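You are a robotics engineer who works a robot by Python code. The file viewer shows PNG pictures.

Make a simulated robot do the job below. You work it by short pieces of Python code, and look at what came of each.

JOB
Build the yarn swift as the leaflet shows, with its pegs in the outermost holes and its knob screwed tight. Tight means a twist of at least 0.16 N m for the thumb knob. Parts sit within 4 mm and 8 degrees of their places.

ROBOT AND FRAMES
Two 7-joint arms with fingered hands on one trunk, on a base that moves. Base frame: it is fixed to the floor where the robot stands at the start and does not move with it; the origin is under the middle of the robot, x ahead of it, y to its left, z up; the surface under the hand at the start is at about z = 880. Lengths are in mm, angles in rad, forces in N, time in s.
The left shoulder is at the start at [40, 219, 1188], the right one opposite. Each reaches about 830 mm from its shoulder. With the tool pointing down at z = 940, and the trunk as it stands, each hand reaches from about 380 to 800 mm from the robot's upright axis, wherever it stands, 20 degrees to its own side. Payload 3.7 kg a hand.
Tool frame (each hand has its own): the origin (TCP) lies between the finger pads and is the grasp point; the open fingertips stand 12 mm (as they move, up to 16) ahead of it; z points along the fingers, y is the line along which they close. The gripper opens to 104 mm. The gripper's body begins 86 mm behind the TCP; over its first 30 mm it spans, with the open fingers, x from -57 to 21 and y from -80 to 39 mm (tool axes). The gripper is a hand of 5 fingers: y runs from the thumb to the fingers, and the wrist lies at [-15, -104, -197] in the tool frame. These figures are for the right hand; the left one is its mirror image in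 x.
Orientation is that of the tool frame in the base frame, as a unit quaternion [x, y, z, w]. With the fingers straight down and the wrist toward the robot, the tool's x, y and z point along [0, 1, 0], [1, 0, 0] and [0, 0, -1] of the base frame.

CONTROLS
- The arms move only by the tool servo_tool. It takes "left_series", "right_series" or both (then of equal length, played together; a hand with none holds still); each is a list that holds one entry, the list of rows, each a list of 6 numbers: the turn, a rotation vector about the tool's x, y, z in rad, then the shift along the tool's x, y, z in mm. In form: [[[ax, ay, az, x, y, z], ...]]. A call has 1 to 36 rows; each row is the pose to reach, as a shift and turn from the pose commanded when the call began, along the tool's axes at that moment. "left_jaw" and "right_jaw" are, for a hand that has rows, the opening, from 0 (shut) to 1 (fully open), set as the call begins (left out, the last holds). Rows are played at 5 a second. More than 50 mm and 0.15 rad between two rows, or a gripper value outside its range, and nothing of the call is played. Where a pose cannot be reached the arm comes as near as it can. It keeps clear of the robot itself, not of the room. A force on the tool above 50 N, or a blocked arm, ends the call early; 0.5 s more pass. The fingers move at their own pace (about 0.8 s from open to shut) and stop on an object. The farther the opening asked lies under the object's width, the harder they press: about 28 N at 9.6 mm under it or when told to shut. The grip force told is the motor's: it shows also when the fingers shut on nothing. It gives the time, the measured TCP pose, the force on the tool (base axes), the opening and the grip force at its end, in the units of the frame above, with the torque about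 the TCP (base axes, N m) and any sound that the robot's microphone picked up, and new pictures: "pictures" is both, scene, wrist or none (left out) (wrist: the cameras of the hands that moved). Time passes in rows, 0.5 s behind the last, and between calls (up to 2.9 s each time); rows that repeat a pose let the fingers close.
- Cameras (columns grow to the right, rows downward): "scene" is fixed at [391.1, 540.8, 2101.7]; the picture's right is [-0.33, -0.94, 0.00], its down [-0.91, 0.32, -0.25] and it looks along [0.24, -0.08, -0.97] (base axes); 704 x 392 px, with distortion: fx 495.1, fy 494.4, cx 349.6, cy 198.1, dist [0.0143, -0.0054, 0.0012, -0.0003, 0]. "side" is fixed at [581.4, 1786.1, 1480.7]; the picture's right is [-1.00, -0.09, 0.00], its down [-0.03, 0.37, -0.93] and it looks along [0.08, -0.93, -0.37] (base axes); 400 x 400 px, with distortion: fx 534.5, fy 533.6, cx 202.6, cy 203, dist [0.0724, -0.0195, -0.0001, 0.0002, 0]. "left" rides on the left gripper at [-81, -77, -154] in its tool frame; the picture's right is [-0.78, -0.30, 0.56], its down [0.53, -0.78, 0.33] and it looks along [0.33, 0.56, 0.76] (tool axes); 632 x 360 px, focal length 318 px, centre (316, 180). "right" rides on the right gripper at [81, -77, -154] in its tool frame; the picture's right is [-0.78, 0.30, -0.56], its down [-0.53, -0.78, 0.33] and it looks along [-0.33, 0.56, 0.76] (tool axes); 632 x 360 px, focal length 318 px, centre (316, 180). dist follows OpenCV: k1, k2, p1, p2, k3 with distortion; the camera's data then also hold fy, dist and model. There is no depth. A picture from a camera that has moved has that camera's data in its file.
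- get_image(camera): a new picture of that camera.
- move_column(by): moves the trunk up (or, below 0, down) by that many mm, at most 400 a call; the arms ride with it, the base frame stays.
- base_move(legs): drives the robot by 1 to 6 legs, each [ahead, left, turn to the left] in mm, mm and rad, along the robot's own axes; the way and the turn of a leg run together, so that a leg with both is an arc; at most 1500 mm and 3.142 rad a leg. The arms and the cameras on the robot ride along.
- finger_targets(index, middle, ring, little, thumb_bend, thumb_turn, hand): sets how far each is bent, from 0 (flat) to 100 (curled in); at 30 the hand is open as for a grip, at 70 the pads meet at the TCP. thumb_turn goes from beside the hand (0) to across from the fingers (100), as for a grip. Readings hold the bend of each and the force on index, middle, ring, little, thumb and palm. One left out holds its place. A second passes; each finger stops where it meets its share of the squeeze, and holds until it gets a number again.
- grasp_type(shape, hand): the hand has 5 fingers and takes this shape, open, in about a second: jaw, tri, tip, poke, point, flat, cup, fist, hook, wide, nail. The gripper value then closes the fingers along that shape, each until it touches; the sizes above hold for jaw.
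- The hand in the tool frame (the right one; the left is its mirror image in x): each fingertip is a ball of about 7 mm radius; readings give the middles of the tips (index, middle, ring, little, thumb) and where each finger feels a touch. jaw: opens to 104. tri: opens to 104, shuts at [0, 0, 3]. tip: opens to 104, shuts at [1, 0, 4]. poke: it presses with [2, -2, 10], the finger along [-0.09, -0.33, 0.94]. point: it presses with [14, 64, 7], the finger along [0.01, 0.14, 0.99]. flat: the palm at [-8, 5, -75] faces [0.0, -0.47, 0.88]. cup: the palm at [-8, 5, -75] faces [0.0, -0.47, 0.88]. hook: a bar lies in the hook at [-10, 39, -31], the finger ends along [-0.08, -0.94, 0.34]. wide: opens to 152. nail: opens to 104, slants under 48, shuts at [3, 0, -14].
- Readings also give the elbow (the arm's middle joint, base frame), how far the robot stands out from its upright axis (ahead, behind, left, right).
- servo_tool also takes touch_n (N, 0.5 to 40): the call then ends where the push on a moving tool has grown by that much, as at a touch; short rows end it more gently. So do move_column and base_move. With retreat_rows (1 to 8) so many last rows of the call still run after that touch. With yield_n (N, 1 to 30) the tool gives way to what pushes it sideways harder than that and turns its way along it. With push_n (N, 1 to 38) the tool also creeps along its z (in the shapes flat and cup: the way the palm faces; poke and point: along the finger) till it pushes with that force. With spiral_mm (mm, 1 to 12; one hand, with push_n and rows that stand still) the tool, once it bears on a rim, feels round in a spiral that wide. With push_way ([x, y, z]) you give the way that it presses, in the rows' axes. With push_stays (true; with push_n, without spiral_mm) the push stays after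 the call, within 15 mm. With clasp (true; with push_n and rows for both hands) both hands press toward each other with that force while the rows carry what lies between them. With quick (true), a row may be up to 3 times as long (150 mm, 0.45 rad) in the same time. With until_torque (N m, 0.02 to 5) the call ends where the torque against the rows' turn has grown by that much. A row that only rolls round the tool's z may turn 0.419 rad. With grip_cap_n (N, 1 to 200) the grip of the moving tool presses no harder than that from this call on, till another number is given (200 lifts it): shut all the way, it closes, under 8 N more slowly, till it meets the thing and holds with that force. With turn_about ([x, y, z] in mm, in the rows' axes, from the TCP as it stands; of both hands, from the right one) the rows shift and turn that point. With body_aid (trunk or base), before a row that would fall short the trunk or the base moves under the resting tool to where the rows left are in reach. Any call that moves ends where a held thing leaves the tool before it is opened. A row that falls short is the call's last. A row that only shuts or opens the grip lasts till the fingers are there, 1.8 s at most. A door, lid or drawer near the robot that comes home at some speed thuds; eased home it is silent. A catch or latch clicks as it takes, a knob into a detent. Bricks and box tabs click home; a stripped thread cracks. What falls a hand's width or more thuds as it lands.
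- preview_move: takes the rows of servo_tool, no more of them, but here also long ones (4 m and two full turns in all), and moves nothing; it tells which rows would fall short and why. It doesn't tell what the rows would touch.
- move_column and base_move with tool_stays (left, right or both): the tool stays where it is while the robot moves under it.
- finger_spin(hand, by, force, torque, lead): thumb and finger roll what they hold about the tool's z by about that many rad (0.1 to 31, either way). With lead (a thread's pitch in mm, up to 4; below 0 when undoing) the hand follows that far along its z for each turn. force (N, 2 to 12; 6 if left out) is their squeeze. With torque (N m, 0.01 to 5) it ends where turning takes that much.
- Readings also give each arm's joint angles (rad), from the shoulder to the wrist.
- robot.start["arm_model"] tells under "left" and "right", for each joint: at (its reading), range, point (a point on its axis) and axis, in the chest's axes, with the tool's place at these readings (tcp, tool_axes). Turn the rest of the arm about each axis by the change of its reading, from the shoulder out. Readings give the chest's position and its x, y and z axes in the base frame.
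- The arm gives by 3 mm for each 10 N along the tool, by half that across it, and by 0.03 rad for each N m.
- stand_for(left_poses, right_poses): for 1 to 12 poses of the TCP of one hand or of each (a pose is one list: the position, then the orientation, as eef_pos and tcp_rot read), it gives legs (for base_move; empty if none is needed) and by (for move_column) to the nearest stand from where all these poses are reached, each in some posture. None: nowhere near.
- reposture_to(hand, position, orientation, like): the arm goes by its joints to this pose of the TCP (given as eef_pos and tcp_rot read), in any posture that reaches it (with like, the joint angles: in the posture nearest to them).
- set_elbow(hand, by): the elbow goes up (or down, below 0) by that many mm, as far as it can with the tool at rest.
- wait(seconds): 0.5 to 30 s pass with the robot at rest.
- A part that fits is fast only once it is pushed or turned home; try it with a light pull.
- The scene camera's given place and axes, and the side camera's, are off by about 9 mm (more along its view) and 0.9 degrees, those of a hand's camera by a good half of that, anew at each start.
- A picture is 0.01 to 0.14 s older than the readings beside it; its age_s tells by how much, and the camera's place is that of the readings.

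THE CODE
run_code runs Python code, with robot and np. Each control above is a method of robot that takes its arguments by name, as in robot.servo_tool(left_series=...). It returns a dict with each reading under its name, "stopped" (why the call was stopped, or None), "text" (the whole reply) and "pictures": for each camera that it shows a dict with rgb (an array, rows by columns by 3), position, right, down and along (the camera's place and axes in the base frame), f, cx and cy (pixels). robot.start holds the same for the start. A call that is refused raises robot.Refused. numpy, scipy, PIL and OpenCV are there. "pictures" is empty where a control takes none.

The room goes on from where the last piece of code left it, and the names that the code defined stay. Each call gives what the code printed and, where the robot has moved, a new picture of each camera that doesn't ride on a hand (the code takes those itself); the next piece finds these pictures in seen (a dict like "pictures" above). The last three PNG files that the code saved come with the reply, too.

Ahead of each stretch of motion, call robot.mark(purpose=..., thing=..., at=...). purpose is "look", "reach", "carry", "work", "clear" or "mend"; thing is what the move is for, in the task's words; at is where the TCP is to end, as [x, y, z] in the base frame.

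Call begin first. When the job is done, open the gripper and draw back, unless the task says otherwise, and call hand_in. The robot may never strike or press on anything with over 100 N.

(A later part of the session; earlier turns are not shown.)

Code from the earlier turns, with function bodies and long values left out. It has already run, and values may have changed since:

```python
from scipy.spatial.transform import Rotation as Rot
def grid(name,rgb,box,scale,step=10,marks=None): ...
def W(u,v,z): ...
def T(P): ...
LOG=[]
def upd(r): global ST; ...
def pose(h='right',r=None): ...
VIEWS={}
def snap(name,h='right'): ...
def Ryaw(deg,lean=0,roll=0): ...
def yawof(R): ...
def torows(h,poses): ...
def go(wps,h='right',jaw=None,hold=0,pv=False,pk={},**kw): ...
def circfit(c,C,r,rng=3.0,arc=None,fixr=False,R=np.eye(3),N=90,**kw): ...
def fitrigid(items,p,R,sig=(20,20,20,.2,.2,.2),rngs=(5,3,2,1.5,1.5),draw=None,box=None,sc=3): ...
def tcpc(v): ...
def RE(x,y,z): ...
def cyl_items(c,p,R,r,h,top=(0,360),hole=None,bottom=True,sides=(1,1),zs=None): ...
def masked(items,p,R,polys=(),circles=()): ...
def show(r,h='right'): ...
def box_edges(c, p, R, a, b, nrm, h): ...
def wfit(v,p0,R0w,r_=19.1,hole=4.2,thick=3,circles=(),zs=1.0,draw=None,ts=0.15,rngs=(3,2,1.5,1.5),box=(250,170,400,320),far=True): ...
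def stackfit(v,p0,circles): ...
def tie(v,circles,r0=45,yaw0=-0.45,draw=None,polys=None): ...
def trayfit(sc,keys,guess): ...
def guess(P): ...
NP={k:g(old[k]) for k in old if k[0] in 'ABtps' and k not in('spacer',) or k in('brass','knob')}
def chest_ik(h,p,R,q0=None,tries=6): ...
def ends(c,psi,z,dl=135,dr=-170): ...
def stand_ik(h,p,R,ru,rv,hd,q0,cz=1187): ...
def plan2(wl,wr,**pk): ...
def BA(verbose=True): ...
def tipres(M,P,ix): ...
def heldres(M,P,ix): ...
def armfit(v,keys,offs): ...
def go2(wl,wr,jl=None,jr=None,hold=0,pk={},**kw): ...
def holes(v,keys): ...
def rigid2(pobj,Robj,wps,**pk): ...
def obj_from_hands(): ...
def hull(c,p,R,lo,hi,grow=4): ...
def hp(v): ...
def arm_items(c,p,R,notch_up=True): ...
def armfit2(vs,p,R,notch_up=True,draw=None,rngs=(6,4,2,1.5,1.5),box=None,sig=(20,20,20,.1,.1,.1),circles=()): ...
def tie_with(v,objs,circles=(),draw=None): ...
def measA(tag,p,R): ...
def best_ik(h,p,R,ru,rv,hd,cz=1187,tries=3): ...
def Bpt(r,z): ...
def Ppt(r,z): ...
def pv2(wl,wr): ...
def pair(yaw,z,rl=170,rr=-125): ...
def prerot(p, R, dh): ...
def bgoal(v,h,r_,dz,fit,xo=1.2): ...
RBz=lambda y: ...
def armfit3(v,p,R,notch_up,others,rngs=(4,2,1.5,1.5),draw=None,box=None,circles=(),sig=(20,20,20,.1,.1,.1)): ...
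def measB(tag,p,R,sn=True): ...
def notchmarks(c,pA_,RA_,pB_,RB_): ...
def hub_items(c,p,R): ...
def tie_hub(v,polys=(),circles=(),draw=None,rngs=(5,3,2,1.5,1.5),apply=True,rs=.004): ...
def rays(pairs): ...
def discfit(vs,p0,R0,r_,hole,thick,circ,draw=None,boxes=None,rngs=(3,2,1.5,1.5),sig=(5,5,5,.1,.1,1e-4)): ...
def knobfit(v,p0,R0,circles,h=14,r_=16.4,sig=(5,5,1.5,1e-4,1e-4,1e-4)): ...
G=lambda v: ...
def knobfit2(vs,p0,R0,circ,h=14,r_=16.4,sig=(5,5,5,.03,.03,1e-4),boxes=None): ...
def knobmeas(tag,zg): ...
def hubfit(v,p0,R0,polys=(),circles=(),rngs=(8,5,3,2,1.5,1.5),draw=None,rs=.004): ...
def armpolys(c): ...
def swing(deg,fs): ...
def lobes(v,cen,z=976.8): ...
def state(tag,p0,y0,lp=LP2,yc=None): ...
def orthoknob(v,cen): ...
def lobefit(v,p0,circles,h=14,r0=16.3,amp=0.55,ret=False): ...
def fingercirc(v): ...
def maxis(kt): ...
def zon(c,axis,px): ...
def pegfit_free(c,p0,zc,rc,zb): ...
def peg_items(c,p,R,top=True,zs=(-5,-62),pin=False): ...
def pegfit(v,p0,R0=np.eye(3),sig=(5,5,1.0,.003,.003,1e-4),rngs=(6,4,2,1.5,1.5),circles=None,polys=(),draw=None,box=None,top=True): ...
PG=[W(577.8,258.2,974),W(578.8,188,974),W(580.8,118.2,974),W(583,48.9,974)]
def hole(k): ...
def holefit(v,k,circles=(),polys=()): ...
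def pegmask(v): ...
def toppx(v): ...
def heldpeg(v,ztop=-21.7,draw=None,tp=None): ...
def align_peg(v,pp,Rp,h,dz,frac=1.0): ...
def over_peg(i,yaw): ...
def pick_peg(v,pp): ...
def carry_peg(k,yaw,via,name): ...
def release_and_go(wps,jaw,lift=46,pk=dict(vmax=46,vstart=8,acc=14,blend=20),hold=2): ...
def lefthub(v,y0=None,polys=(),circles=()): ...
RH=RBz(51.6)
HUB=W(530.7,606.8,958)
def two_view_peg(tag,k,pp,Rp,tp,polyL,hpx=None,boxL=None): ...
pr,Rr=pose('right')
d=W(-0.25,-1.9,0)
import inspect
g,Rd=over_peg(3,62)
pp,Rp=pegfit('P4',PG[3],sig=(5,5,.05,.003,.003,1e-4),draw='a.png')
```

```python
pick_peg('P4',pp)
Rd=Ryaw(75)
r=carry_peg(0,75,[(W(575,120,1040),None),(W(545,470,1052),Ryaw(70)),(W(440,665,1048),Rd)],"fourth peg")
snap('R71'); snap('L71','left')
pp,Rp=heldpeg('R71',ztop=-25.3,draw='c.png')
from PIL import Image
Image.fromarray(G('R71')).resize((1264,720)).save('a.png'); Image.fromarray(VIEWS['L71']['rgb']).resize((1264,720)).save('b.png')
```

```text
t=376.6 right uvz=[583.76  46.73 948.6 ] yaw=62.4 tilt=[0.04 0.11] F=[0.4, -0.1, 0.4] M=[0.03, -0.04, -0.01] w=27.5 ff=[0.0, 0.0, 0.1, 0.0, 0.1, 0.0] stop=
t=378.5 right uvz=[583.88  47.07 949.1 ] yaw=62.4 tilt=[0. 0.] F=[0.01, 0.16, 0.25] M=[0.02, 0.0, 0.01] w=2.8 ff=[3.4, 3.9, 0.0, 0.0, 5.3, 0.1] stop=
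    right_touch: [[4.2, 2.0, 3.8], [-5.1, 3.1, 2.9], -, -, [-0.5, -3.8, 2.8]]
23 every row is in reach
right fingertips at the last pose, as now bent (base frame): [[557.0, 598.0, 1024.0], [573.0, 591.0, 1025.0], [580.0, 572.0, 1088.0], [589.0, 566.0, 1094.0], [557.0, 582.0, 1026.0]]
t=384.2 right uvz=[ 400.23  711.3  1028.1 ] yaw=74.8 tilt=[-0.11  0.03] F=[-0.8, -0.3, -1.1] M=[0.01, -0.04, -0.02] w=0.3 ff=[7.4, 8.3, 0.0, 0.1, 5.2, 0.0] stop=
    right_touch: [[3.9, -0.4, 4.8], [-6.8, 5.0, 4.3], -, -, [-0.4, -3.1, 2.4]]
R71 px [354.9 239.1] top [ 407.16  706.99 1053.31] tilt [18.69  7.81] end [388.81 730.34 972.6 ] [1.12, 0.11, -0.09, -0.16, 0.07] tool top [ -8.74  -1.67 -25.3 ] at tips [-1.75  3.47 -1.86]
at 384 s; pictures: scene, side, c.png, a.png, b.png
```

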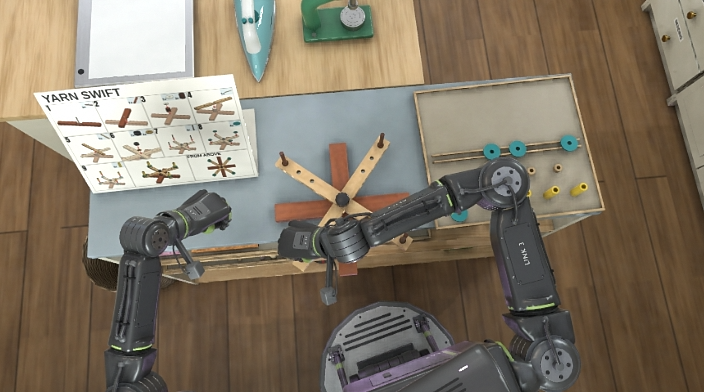

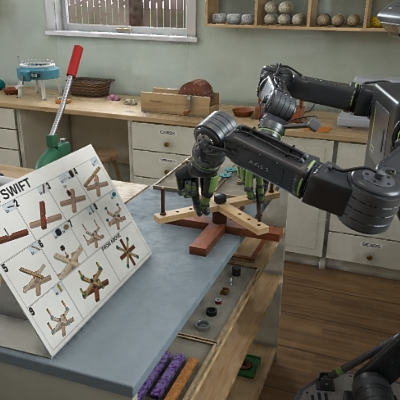

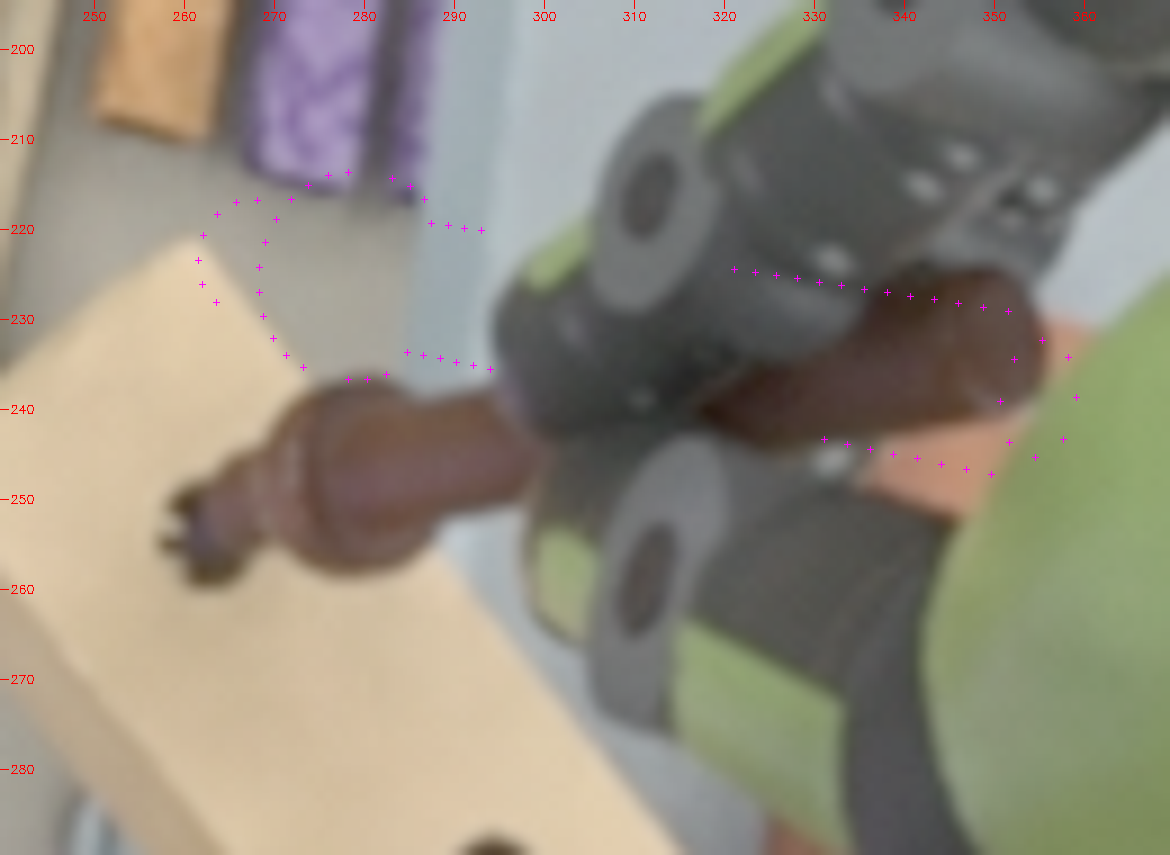

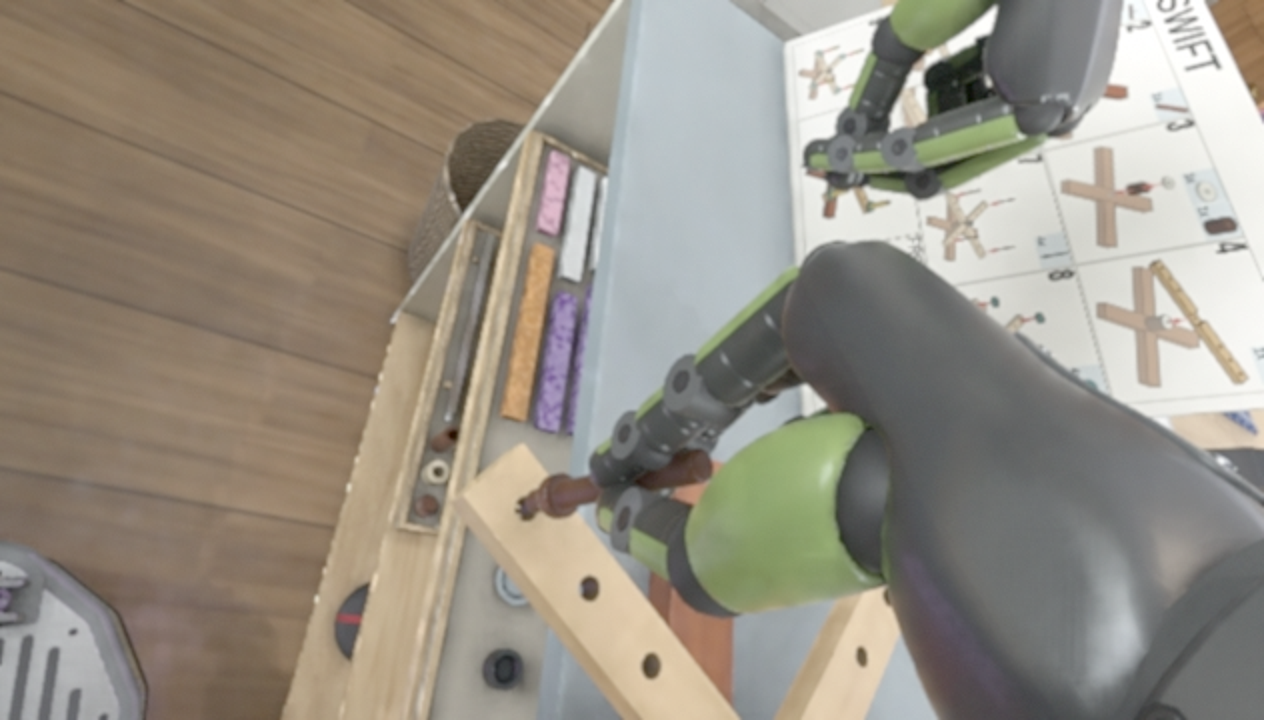

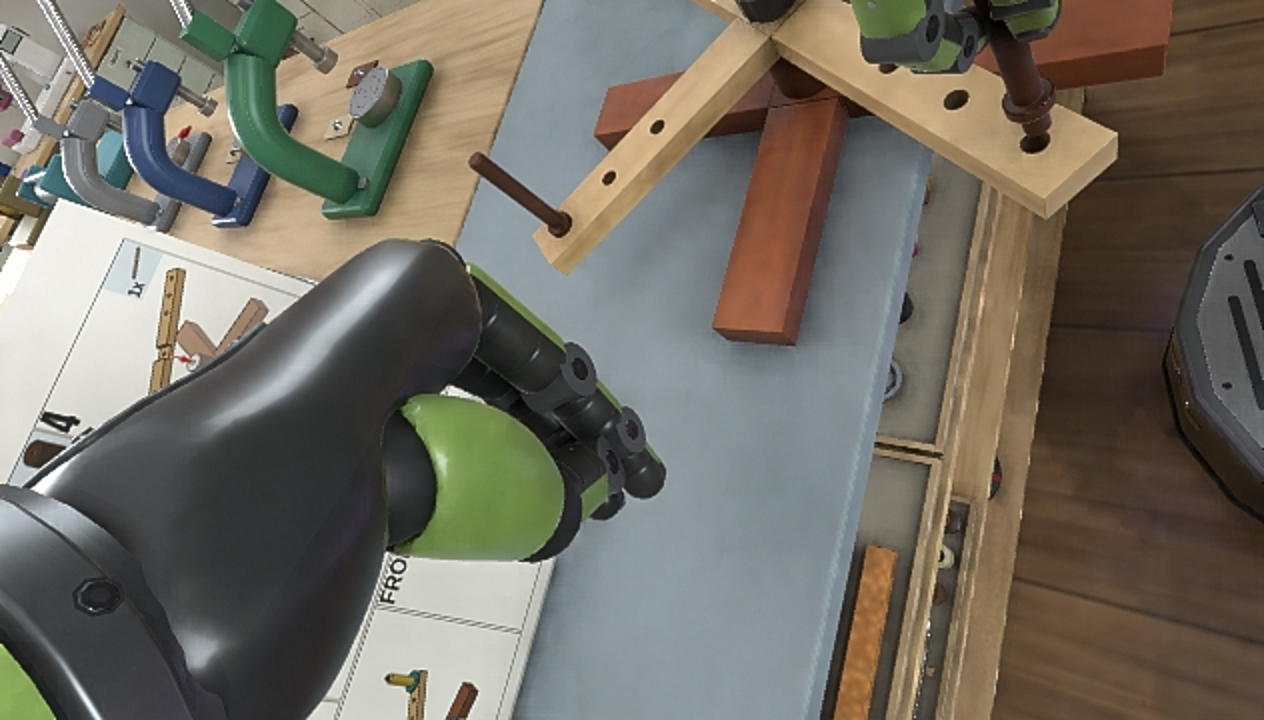

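```python
pp,Rp=heldpeg('R71',ztop=-25.3,draw='c.png',tp=np.array([351.0,232.0]))
polyL=[[420,0],[535,0],[535,22],[528,45],[530,62],[522,76],[508,76],[500,50],[488,30],[480,40],[430,38]]
pp,Rp,H=two_view_peg('71',0,pp,Rp,None,polyL,boxL=(475,0,565,90))
```

```text
R71 px [351. 232.] top [ 404.21  710.42 1053.28] tilt [2.54 5.68] end [395.03 712.03 967.79] [-0.03, 0.26, -0.22, -0.22, -0.44] tool top [ -4.99   0.85 -25.28] at tips [-2.24  0.6  -0.44]
L71 hub [530.23 605.04 956.82] [-0.16 -0.78 51.66] [0.12 0.23 0.22] [-0.01, -0.02, -0.07, -0.0, -0.09, 0.06, -0.07, -0.01, 0.19, 0.63, -0.12, -0.1, 1.25]
hole in right view [396.68 711.24 957.6 ] [-0.1  -0.1  51.56] [-0.0, -0.11, 0.13, -0.2, -0.43, -0.26, -0.26, 0.03, -0.07, 0.06, -0.49]
peg top [ 405.44  711.81 1053.25] tilt [2.43 5.9 ] end [395.99 713.19 967.79] end-hole [-1.48  0.79  9.79] [-0.22, 0.29, -0.24, -0.07, -0.02, 0.65, -0.13, -0.42, -0.34, -0.24, 0.63] tool top [ -5.35   1.2  -24.85]
at 384 s; pictures: c.png, a.png, b.png
```

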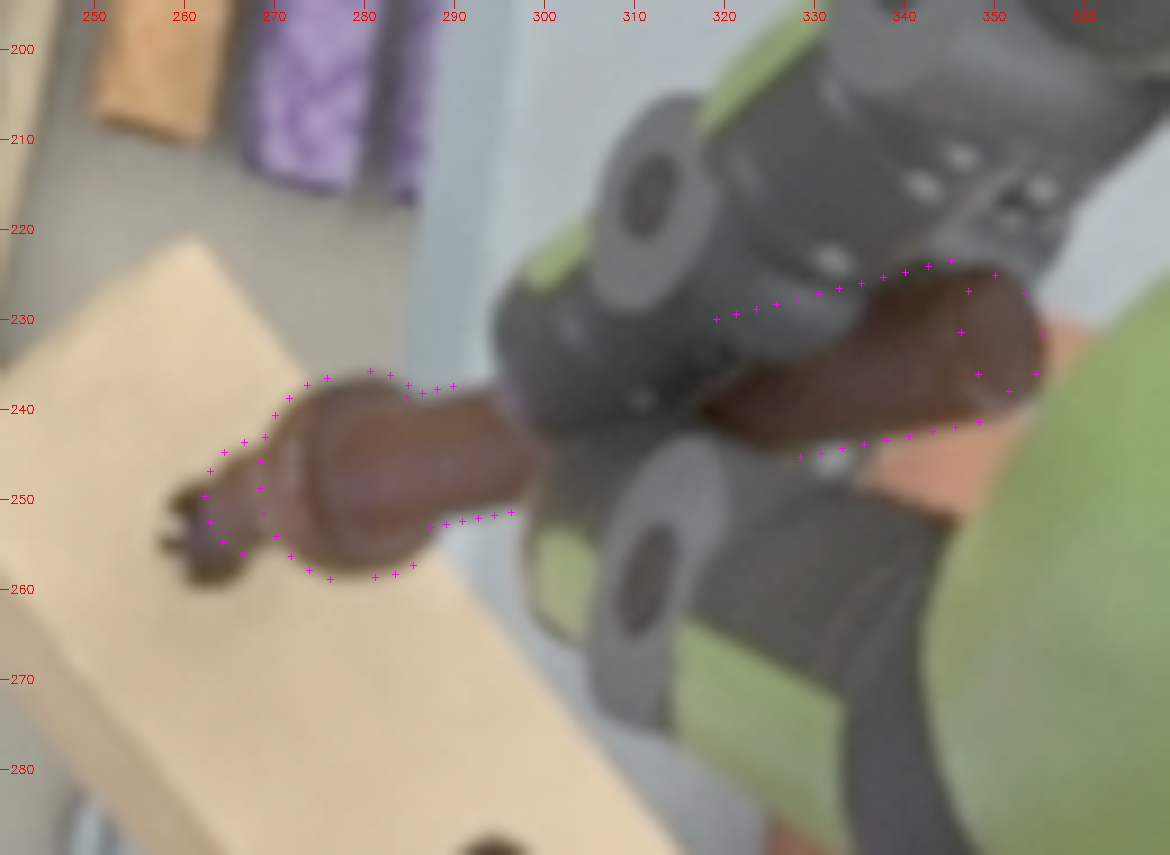

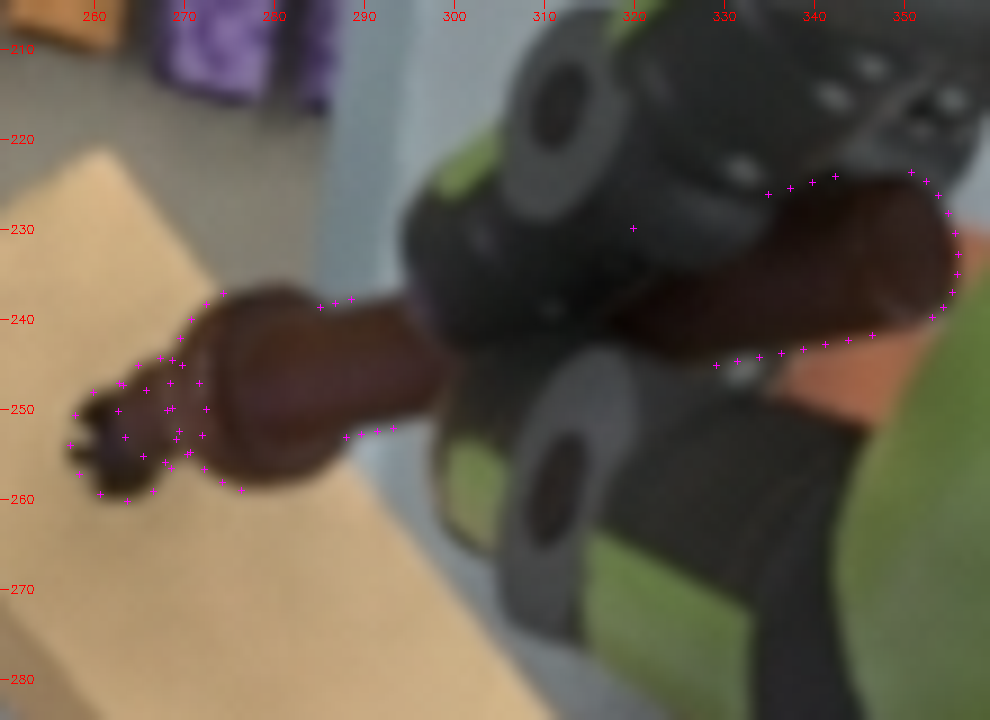

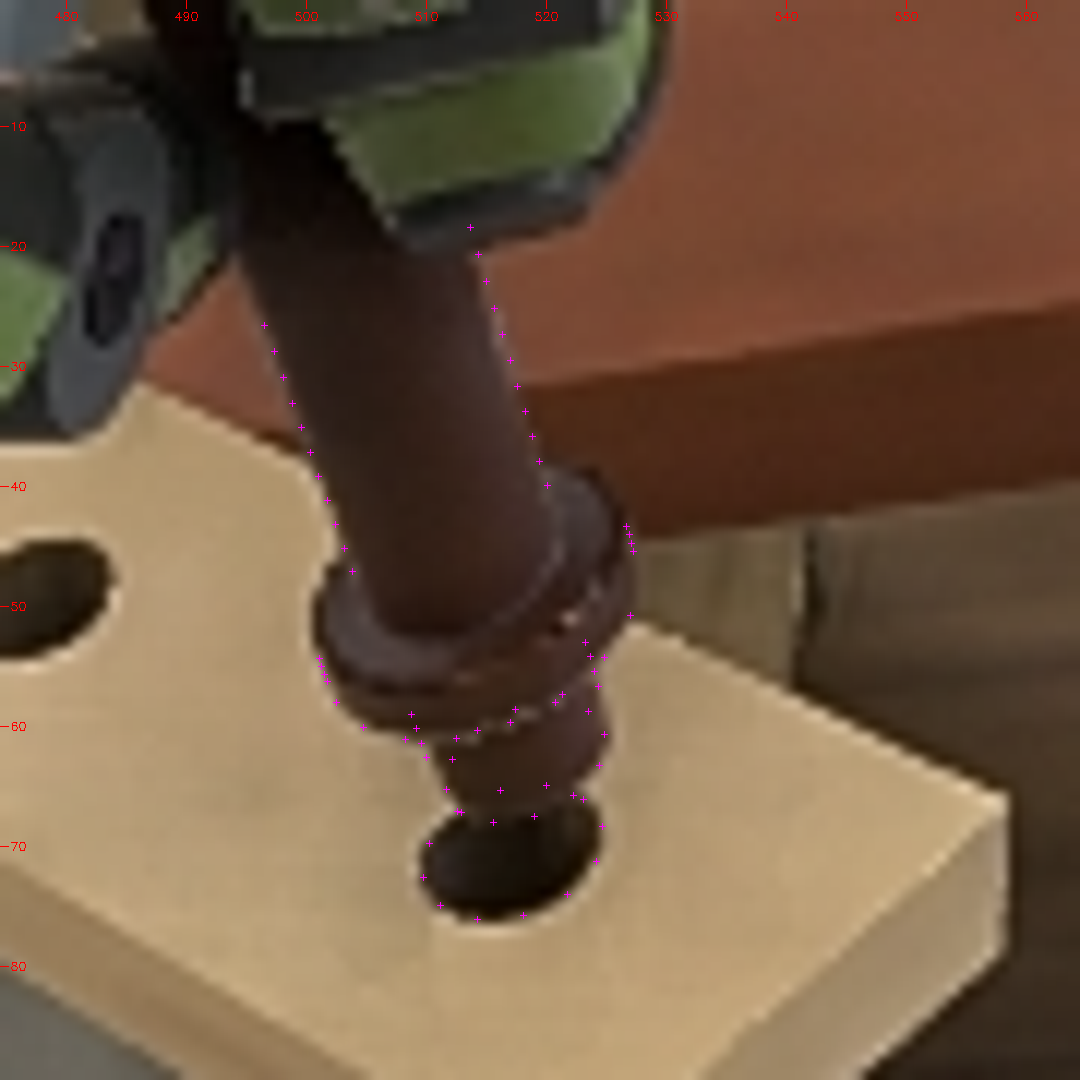

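```python
tcv,Rv=tcpc('R71'); top_t=Rv.T@(pp-tcv); Rp_t=Rv.T@Rp
g,Rg=align_peg('R71',pp,Rp,H,3.0)
r=go([(g,Rg)],pk=dict(vmax=6,wmax=0.035,vstart=3,vend=2,acc=2))
snap('R72'); snap('L72','left')
tcv,Rv=tcpc('R72'); pp=tcv+Rv@top_t; Rp=Rv@Rp_t
Rp=Rot.align_vectors([Rp[:,2]],[[0,0,1]])[0].as_matrix()
pp,Rp,H=two_view_peg('72',0,pp,Rp,None,polyL,boxL=(475,0,565,90))
```

```text
t=385.5 right uvz=[ 393.49  712.27 1020.5 ] yaw=74.8 tilt=[-0.96 -6.38] F=[0.5, -0.7, -0.4] M=[-0.01, 0.02, 0.0] w=0.3 ff=[7.5, 8.4, 0.0, 0.1, 5.1, 0.0] stop=
    right_touch: [[4.3, 0.1, 3.9], [-5.9, 4.2, 3.8], -, -, [0.1, -3.3, 3.3]]
L72 hub [530.24 605.11 956.87] [-0.15 -0.75 51.65] [0.13 0.24 0.23] [-0.01, -0.04, -0.21, 0.06, -0.1, 0.09, -0.09, -0.01, 0.19, 0.78, -0.11, -0.14, 1.25]
hole in right view [396.49 712.07 957.05] [-0.05 -0.09 51.61] [0.04, -0.13, 0.08, 0.02, -0.44, -0.33, 0.08, -0.06, 0.16, -0.2]
peg top [ 397.08  713.2  1046.66] tilt [0.17 0.1 ] end [396.88 713.42 960.66] end-hole [-0.59  1.02  2.66] [0.73, 0.15, -0.13, 0.04, -0.15, 0.1, 0.09, 0.41, -0.27, -0.26, 0.15] tool top [ -5.37   1.21 -24.75]
at 386 s; pictures: scene, side, a.png, b.png
```

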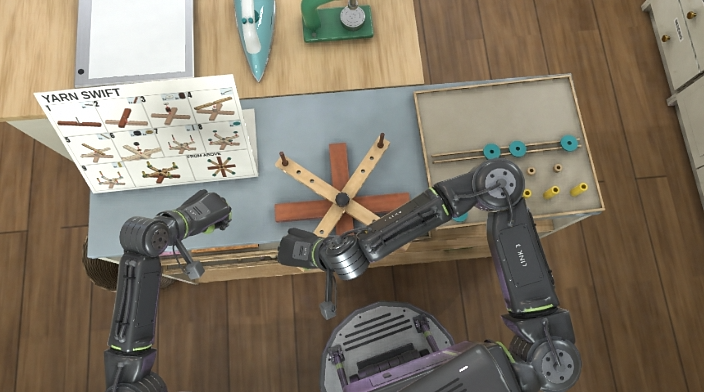

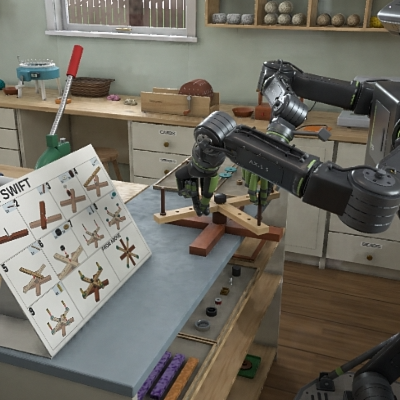

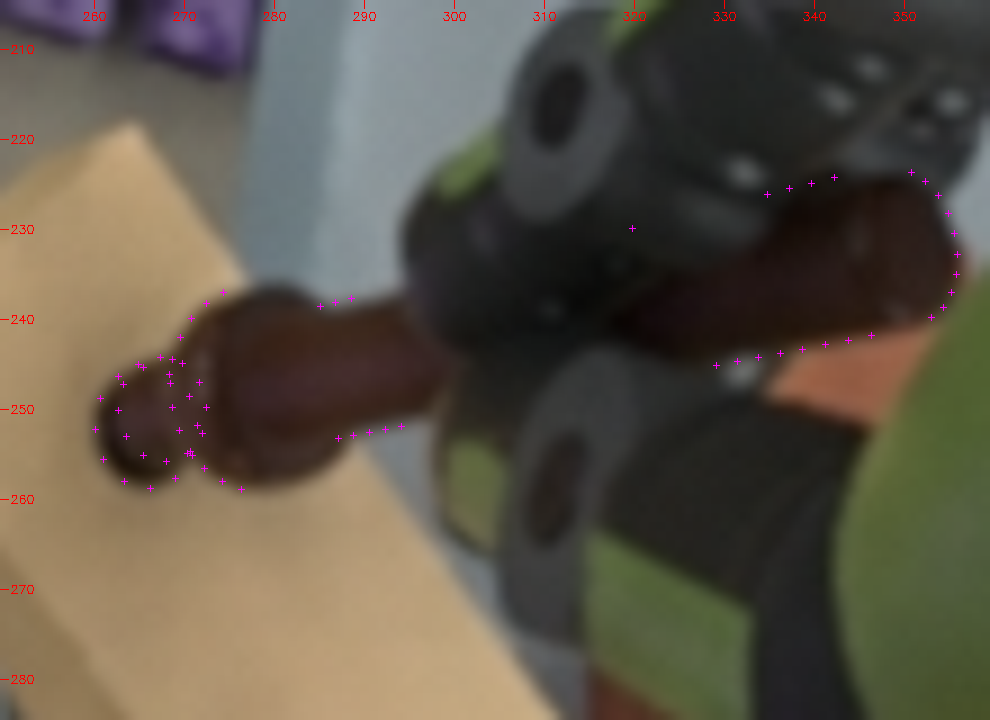

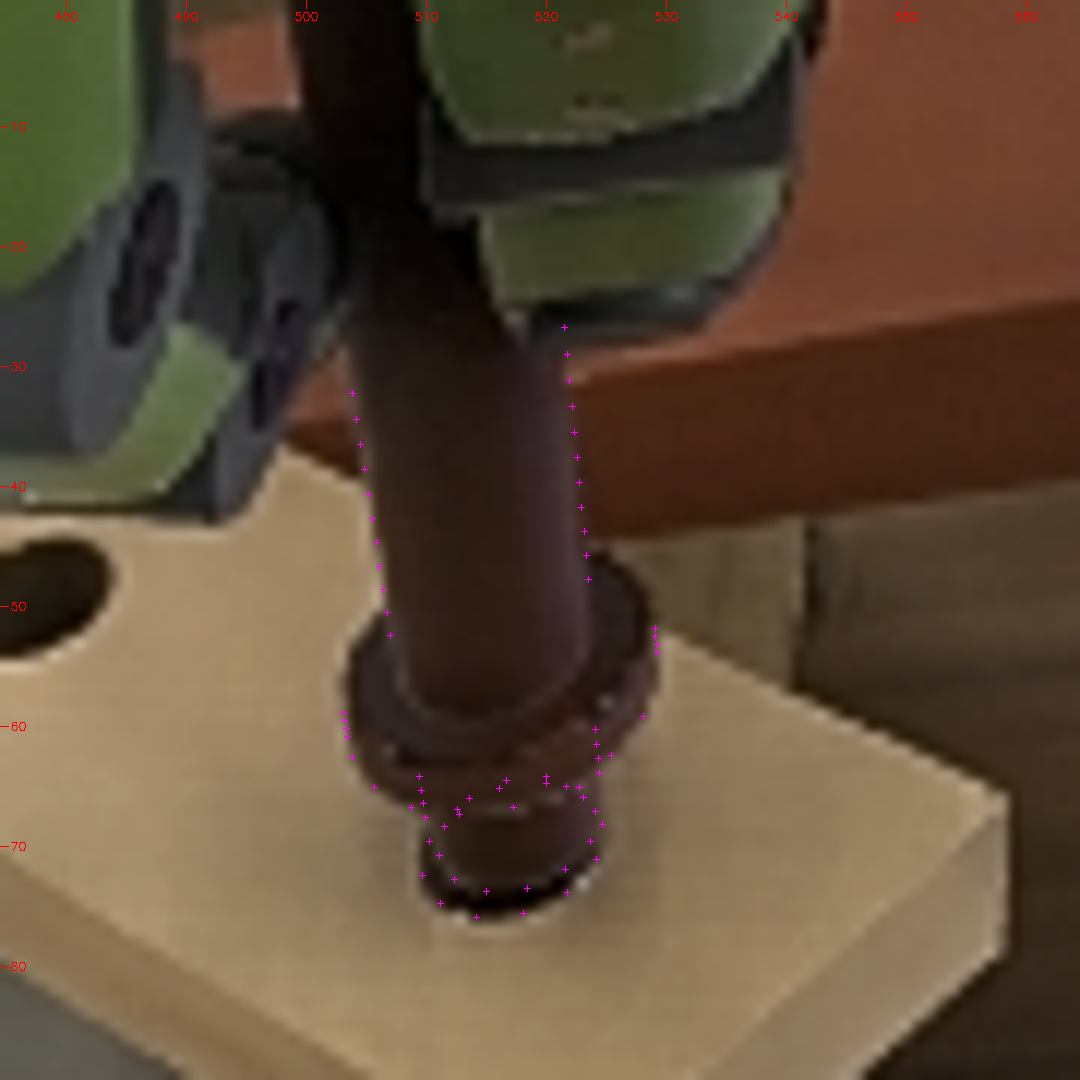

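```python
pr,Rr=pose('right'); end=pp+Rp@[0,0,-86]; d=H-end; d[2]=0
robot.mark(purpose="work",thing="fourth peg",at=[float(x) for x in pr+d-[0,0,17]])
ps=[(pr+d+[0,0,-z],Rr) for z in (0.3,1.2,2.6,4.6,7.5,11,14,16.2,17.2)]
r=upd(robot.servo_tool(right_series=[torows('right',ps)],touch_n=3)); show(r)
snap('R73'); snap('L73','left')
grid('a.png',VIEWS['R73']['rgb'],(250,205,360,285),9,10); grid('b.png',VIEWS['L73']['rgb'],(475,10,565,100),11,10)
lefthub('L73',polys=[polyL])
```

```text
t=387.7 right uvz=[ 395.36  710.16 1003.5 ] yaw=74.8 tilt=[-1.05 -6.24] F=[0.3, 0.2, 0.5] M=[0.02, 0.01, -0.01] w=0.3 ff=[7.4, 8.4, 0.0, 0.1, 5.2, 0.1] stop=
    right_touch: [[4.0, -0.1, 4.3], [-6.2, 3.5, 4.0], -, -, [-0.2, -3.4, 2.5]]
L73 hub [530.07 605.05 956.89] [-0.12 -0.93 51.86] [0.13 0.26 0.25] [-0.01, 0.04, -0.35, 0.05, 0.45, 0.61, 0.08, -0.13, -0.0, 0.23, 0.72, -0.22, -0.15, 1.29]
cross [530.12 605.45 901.43] [-0.01 -0.01 -0.24] [0.11 0.2  0.22] [0.35, 0.39, -0.16, 0.1, 0.11, 0.15, -0.25, 0.09, 0.3, -0.1, 0.46]
cross [530.25 605.32 901.24] [-0.02 -0.01 -0.23] [0.09 0.19 0.2 ] [0.36, 0.4, -0.12, 0.12, 0.09, 0.13, -0.24, 0.15, 0.28, -0.11, 0.19]
arms to base 52.09637392964566
at 388 s; pictures: scene, side, a.png, b.png
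```

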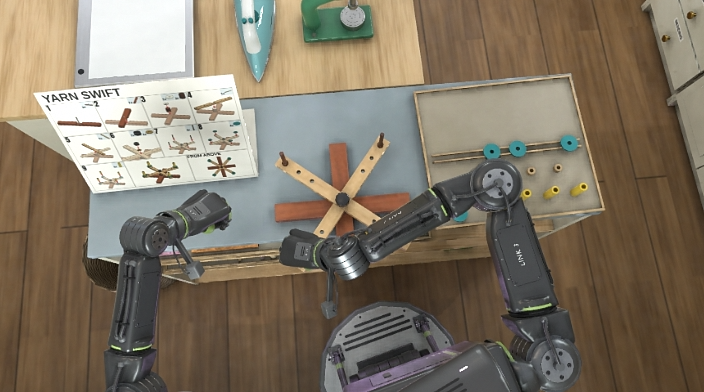

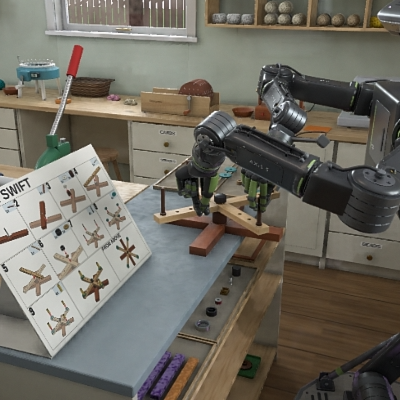

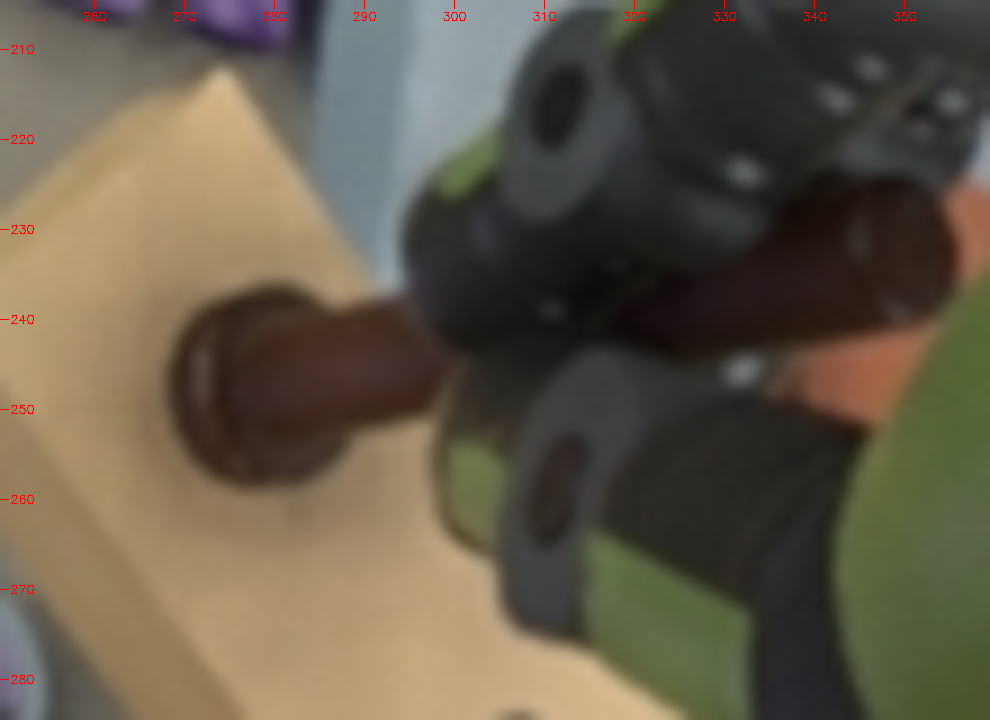

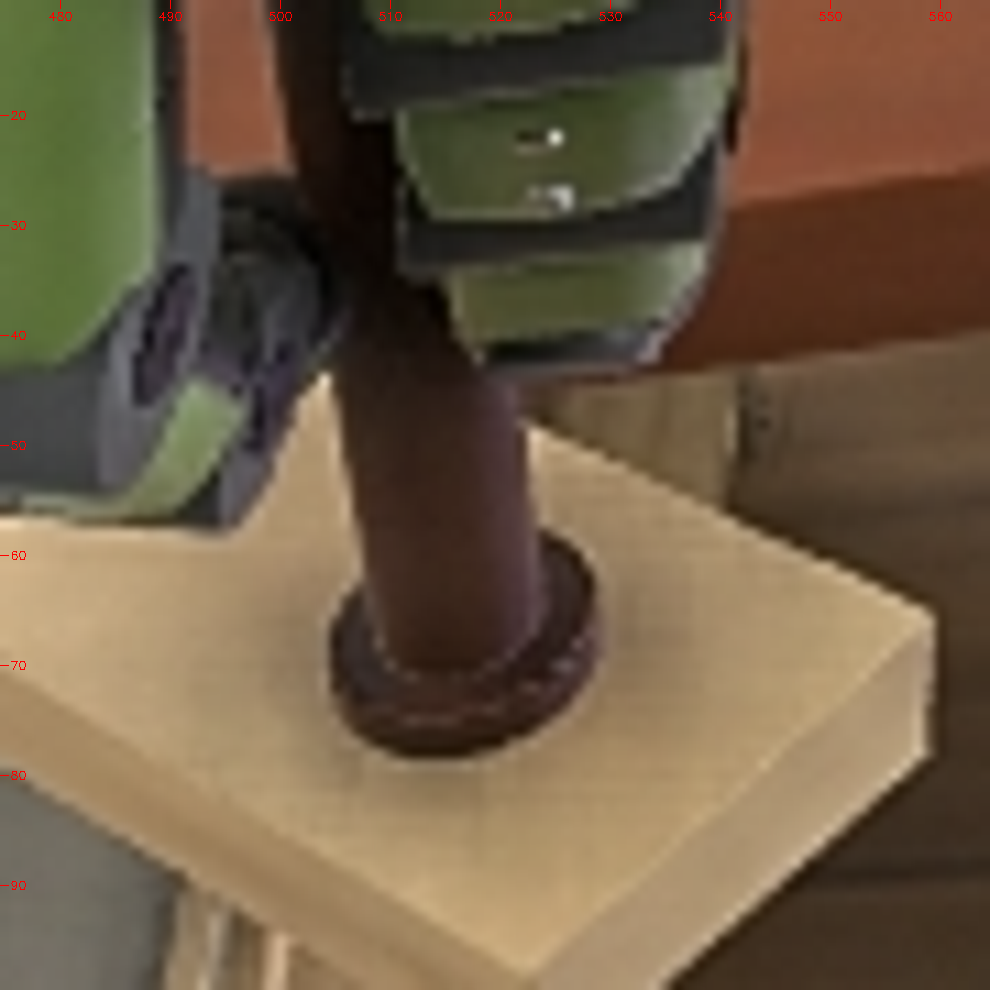

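```python
for l in LOG:
    ft=l.get('right_fingertips')
    if ft is not None and ft[0][2]<-8 and ft[4][2]<-8:
        p=np.array(l['right_eef_pos']); R=Rot.from_quat(l['right_tcp_rot']).as_matrix()
        print(l['clock'],T(p),round(yawof(R),1),'w',l['right_width'],'tips',ft[0],ft[1],ft[4],'ff',l['right_finger forces'],'touch',l.get('right_touch'),(l['stopped'] or '')[:30])
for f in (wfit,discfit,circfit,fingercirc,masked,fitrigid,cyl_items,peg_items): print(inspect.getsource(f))
```

```text
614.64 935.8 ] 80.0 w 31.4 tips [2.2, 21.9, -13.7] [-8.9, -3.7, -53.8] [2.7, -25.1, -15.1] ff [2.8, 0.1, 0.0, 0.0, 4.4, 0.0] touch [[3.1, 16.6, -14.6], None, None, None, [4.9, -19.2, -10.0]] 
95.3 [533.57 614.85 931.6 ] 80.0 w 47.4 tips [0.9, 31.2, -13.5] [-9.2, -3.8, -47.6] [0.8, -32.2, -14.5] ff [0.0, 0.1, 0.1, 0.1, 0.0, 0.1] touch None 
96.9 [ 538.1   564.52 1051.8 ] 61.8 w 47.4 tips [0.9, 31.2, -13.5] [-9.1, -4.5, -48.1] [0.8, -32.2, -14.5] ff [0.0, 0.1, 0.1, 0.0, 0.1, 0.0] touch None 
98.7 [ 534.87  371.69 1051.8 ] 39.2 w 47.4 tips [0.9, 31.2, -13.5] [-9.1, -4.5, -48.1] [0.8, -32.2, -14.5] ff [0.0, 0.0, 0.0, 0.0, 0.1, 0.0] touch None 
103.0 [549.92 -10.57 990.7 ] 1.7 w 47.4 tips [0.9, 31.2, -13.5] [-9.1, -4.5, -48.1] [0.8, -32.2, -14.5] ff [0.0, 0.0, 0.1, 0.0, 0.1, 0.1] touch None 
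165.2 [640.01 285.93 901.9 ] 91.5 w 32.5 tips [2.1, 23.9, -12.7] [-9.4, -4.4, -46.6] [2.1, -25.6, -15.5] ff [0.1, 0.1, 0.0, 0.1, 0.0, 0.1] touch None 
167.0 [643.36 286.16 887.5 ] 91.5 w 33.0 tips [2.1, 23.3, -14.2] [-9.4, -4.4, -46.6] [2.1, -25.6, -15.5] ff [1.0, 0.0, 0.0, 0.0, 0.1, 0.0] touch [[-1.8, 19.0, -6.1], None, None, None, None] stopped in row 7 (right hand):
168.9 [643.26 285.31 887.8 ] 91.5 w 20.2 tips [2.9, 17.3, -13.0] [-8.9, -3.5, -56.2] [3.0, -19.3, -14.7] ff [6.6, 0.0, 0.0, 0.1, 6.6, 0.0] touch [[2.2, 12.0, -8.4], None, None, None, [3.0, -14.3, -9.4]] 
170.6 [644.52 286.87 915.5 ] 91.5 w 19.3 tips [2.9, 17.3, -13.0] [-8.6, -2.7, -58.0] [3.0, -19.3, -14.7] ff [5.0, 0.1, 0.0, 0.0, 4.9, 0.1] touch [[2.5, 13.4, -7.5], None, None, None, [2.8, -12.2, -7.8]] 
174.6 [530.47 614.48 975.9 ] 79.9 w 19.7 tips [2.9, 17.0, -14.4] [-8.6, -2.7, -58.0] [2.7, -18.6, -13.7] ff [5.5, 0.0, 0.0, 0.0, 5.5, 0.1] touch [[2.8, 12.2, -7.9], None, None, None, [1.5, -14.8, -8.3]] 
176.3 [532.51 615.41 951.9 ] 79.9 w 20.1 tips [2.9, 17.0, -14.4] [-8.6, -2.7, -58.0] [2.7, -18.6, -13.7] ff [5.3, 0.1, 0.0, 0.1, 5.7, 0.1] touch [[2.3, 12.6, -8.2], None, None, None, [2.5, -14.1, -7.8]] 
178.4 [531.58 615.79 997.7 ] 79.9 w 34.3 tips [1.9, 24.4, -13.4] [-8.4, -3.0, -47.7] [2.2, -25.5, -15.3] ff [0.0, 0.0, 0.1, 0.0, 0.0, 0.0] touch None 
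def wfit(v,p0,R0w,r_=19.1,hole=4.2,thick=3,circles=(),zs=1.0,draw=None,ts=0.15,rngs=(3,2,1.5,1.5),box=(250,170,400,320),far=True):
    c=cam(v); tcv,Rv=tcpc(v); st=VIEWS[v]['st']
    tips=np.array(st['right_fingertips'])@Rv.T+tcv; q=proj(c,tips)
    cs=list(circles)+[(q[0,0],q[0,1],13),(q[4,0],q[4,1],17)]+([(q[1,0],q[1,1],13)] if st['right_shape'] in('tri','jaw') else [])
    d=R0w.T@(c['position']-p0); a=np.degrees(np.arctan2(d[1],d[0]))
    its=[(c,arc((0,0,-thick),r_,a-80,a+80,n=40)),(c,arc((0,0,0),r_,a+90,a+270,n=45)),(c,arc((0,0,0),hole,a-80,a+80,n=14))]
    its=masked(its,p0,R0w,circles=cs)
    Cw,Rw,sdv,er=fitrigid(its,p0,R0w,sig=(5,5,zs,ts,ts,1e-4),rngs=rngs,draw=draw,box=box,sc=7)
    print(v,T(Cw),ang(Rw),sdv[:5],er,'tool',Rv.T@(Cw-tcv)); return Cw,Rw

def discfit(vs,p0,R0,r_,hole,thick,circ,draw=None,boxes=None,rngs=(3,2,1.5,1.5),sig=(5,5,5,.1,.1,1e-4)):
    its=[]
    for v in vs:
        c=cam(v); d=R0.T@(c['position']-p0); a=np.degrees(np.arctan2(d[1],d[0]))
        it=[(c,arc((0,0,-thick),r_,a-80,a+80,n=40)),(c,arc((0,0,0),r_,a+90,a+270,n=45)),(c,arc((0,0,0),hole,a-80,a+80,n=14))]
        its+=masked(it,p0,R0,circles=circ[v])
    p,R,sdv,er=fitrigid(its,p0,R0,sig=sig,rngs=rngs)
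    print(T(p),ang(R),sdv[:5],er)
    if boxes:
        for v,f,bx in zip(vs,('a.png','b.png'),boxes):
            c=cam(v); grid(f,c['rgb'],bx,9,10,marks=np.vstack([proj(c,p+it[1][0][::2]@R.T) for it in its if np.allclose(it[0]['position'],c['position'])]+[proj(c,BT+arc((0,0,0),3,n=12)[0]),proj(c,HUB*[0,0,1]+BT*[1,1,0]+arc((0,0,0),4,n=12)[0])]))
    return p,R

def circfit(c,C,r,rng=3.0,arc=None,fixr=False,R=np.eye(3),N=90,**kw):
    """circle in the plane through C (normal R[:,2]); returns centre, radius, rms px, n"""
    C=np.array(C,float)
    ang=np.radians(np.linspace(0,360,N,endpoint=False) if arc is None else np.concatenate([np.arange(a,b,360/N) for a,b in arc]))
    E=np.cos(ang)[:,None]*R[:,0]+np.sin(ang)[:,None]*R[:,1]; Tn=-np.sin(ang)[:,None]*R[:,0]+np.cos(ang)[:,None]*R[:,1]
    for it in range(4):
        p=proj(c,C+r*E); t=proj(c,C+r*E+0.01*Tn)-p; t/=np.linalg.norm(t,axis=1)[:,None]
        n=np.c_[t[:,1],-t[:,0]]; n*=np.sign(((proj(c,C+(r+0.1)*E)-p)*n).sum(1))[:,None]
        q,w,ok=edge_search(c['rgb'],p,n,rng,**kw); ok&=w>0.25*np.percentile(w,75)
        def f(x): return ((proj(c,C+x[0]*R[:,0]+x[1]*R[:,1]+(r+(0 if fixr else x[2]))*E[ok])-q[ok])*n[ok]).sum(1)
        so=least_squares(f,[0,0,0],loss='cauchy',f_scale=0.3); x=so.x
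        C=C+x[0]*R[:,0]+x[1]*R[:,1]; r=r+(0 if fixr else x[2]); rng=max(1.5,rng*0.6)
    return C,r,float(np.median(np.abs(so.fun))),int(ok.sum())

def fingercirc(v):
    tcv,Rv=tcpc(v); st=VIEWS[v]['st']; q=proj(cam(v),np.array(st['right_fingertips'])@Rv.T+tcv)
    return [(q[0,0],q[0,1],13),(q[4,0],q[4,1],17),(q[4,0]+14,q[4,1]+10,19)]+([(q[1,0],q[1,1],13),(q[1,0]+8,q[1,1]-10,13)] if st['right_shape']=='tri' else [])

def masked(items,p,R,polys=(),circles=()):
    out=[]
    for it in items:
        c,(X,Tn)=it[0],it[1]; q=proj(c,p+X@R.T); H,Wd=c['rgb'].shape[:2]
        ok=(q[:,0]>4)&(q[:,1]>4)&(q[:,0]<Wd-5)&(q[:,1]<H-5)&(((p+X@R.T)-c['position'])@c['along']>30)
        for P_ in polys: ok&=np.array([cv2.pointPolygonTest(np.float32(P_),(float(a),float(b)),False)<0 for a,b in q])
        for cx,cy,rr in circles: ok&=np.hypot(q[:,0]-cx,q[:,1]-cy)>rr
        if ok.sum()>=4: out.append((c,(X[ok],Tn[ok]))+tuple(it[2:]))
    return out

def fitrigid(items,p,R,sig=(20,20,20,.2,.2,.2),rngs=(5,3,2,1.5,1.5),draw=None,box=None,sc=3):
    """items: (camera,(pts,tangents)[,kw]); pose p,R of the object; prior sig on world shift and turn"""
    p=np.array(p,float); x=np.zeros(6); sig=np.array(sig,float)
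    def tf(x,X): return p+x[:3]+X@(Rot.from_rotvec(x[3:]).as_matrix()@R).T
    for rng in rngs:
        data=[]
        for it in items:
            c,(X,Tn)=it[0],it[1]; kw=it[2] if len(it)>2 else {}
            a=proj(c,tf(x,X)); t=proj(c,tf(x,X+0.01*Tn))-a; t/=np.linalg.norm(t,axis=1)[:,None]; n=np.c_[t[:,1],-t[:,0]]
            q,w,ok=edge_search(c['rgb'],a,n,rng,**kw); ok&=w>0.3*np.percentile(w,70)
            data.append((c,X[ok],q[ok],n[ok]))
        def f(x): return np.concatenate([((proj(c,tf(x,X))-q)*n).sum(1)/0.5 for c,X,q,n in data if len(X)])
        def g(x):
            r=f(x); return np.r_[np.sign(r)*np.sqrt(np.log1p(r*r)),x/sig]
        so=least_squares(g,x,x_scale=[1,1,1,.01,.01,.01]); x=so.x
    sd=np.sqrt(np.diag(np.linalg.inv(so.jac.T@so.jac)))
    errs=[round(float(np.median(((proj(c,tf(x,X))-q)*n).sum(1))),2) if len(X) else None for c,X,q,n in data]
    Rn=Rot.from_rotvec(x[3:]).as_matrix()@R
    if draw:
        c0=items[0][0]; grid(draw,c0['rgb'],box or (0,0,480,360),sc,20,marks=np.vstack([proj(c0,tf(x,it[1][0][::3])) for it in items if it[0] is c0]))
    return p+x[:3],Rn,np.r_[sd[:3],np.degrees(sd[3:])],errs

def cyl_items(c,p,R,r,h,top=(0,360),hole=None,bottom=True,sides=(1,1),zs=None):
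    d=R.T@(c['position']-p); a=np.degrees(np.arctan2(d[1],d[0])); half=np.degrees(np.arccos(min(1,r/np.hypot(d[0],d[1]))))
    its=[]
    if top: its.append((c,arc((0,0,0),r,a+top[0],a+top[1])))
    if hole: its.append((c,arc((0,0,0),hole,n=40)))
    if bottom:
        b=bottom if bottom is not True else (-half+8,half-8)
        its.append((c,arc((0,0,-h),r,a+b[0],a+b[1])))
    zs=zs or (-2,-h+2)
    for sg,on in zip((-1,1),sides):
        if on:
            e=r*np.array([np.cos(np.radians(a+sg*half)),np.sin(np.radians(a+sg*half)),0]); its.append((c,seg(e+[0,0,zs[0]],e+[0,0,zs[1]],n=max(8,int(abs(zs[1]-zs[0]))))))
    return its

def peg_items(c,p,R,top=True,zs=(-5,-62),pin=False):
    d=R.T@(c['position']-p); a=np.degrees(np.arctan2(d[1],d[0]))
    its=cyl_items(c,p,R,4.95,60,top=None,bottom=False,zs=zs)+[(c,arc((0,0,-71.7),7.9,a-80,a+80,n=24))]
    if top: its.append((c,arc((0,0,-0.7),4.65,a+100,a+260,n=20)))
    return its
at 388 s; pictures: none, as the robot has not moved
```

```python
print({k:T(v) if np.size(v)==3 else v for k,v in NP.items()})
TD=[W(641.5,210.1,900.2),W(642.4,141.9,900.2),W(645.9,6.6,900.2),W(489.5,316,892.7)]
Rd=Ryaw(91.5); g=TD[0]-Rd@[1,-0.5,0]+[0,0,30]
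robot.mark(purpose="reach",thing="first teal disc",at=[float(x) for x in g-[0,0,42]])
r=release_and_go([(W(470,600,1066),Ryaw(80)),(W(565,420,1060),Ryaw(88)),(g+[0,0,40],Rd),(g,Rd)],0.3)
r=upd(robot.grasp_type(shape='nail',hand='right')); show(r)
snap('T1'); snap('L74','left'); lefthub('L74')
Image.fromarray(G('T1')).resize((1264,720)).save('a.png'); Image.fromarray(VIEWS['L74']['rgb']).resize((1264,720)).save('b.png')
```

```text
{'A0': array([541.25, 329.83, 904.46]), 'A1': array([542.45, 290.08, 904.42]), 'A2': array([543.37, 250.1 , 904.44]), 'A3': array([548.15,  70.31, 904.46]), 'A4': array([549.13,  30.38, 904.46]), 'A5': array([550.26,  -9.67, 904.45]), 'Ac': array([545.79, 160.32, 895.89]), 'B0': array([687.73, 340.92, 904.49]), 'B1': array([688.67, 300.9 , 904.46]), 'B2': array([689.66, 260.87, 904.46]), 'B3': array([694.15,  81.26, 904.47]), 'B4': array([695.09,  41.51, 904.44]), 'B5': array([696.05,   1.36, 904.45]), 'Bc': array([691.85, 171.09, 904.49]), 'brass': array([641.16, 286.39, 898.4 ]), 'knob': array([756.57,   6.09, 904.46]), 'p1': array([577.19, 258.64, 973.96]), 'p2': array([578.41, 188.22, 973.91]), 'p3': array([580.48, 118.17, 973.91]), 'p4': array([582.7 ,  48.85, 973.96]), 's1': array([510.69, 226.33, 943.89]), 's2': array([512.51, 156.65, 943.89]), 's3': array([514.27,  86.81, 943.89]), 's4': array([515.91,  16.86, 943.88]), 't1': array([640.9 , 210.17, 900.16]), 't2': array([642.42, 141.88, 900.18]), 't3': array([645.94,   6.64, 900.17]), 't4': array([488.77, 316.4 , 892.69])}
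t=393.6 right uvz=[641.12 208.83 933.  ] yaw=91.4 tilt=[ 0.21 -0.14] F=[0.3, -0.5, -0.4] M=[-0.01, 0.0, -0.01] w=32.3 ff=[0.0, 0.0, 0.0, 0.0, 0.0, 0.0] stop=
t=394.5 right uvz=[641.05 208.71 932.9 ] yaw=91.4 tilt=[ 0.21 -0.14] F=[-0.6, -0.6, 0.2] M=[-0.01, 0.03, 0.03] w=98.6 ff=[0.1, 0.0, 0.0, 0.1, 0.1, 0.0] stop=
L74 hub [530.5  607.81 955.92] [-0.19 -0.38 51.25] [0.1  0.19 0.17] [0.02, -0.05, -0.01, -0.11, 0.05, -0.09, -0.05, 0.48, 0.23, -0.04, -0.01, 0.14, 0.21, -0.18, -0.13, 1.27]
cross [530.67 608.1  900.11] [-0.01 -0.   -0.19] [0.1  0.19 0.2 ] [0.31, 0.45, -0.17, 0.08, 0.15, 0.09, -0.18, 0.06, 0.27, 0.15, -0.31, 0.35]
cross [530.74 608.03 900.02] [-0.01 -0.   -0.19] [0.09 0.18 0.19] [0.32, 0.45, -0.15, 0.1, 0.14, 0.08, -0.18, 0.09, 0.25, 0.14, -0.31, 0.34]
arms to base 51.43772207541206
at 395 s; pictures: scene, side, a.png, b.png
```

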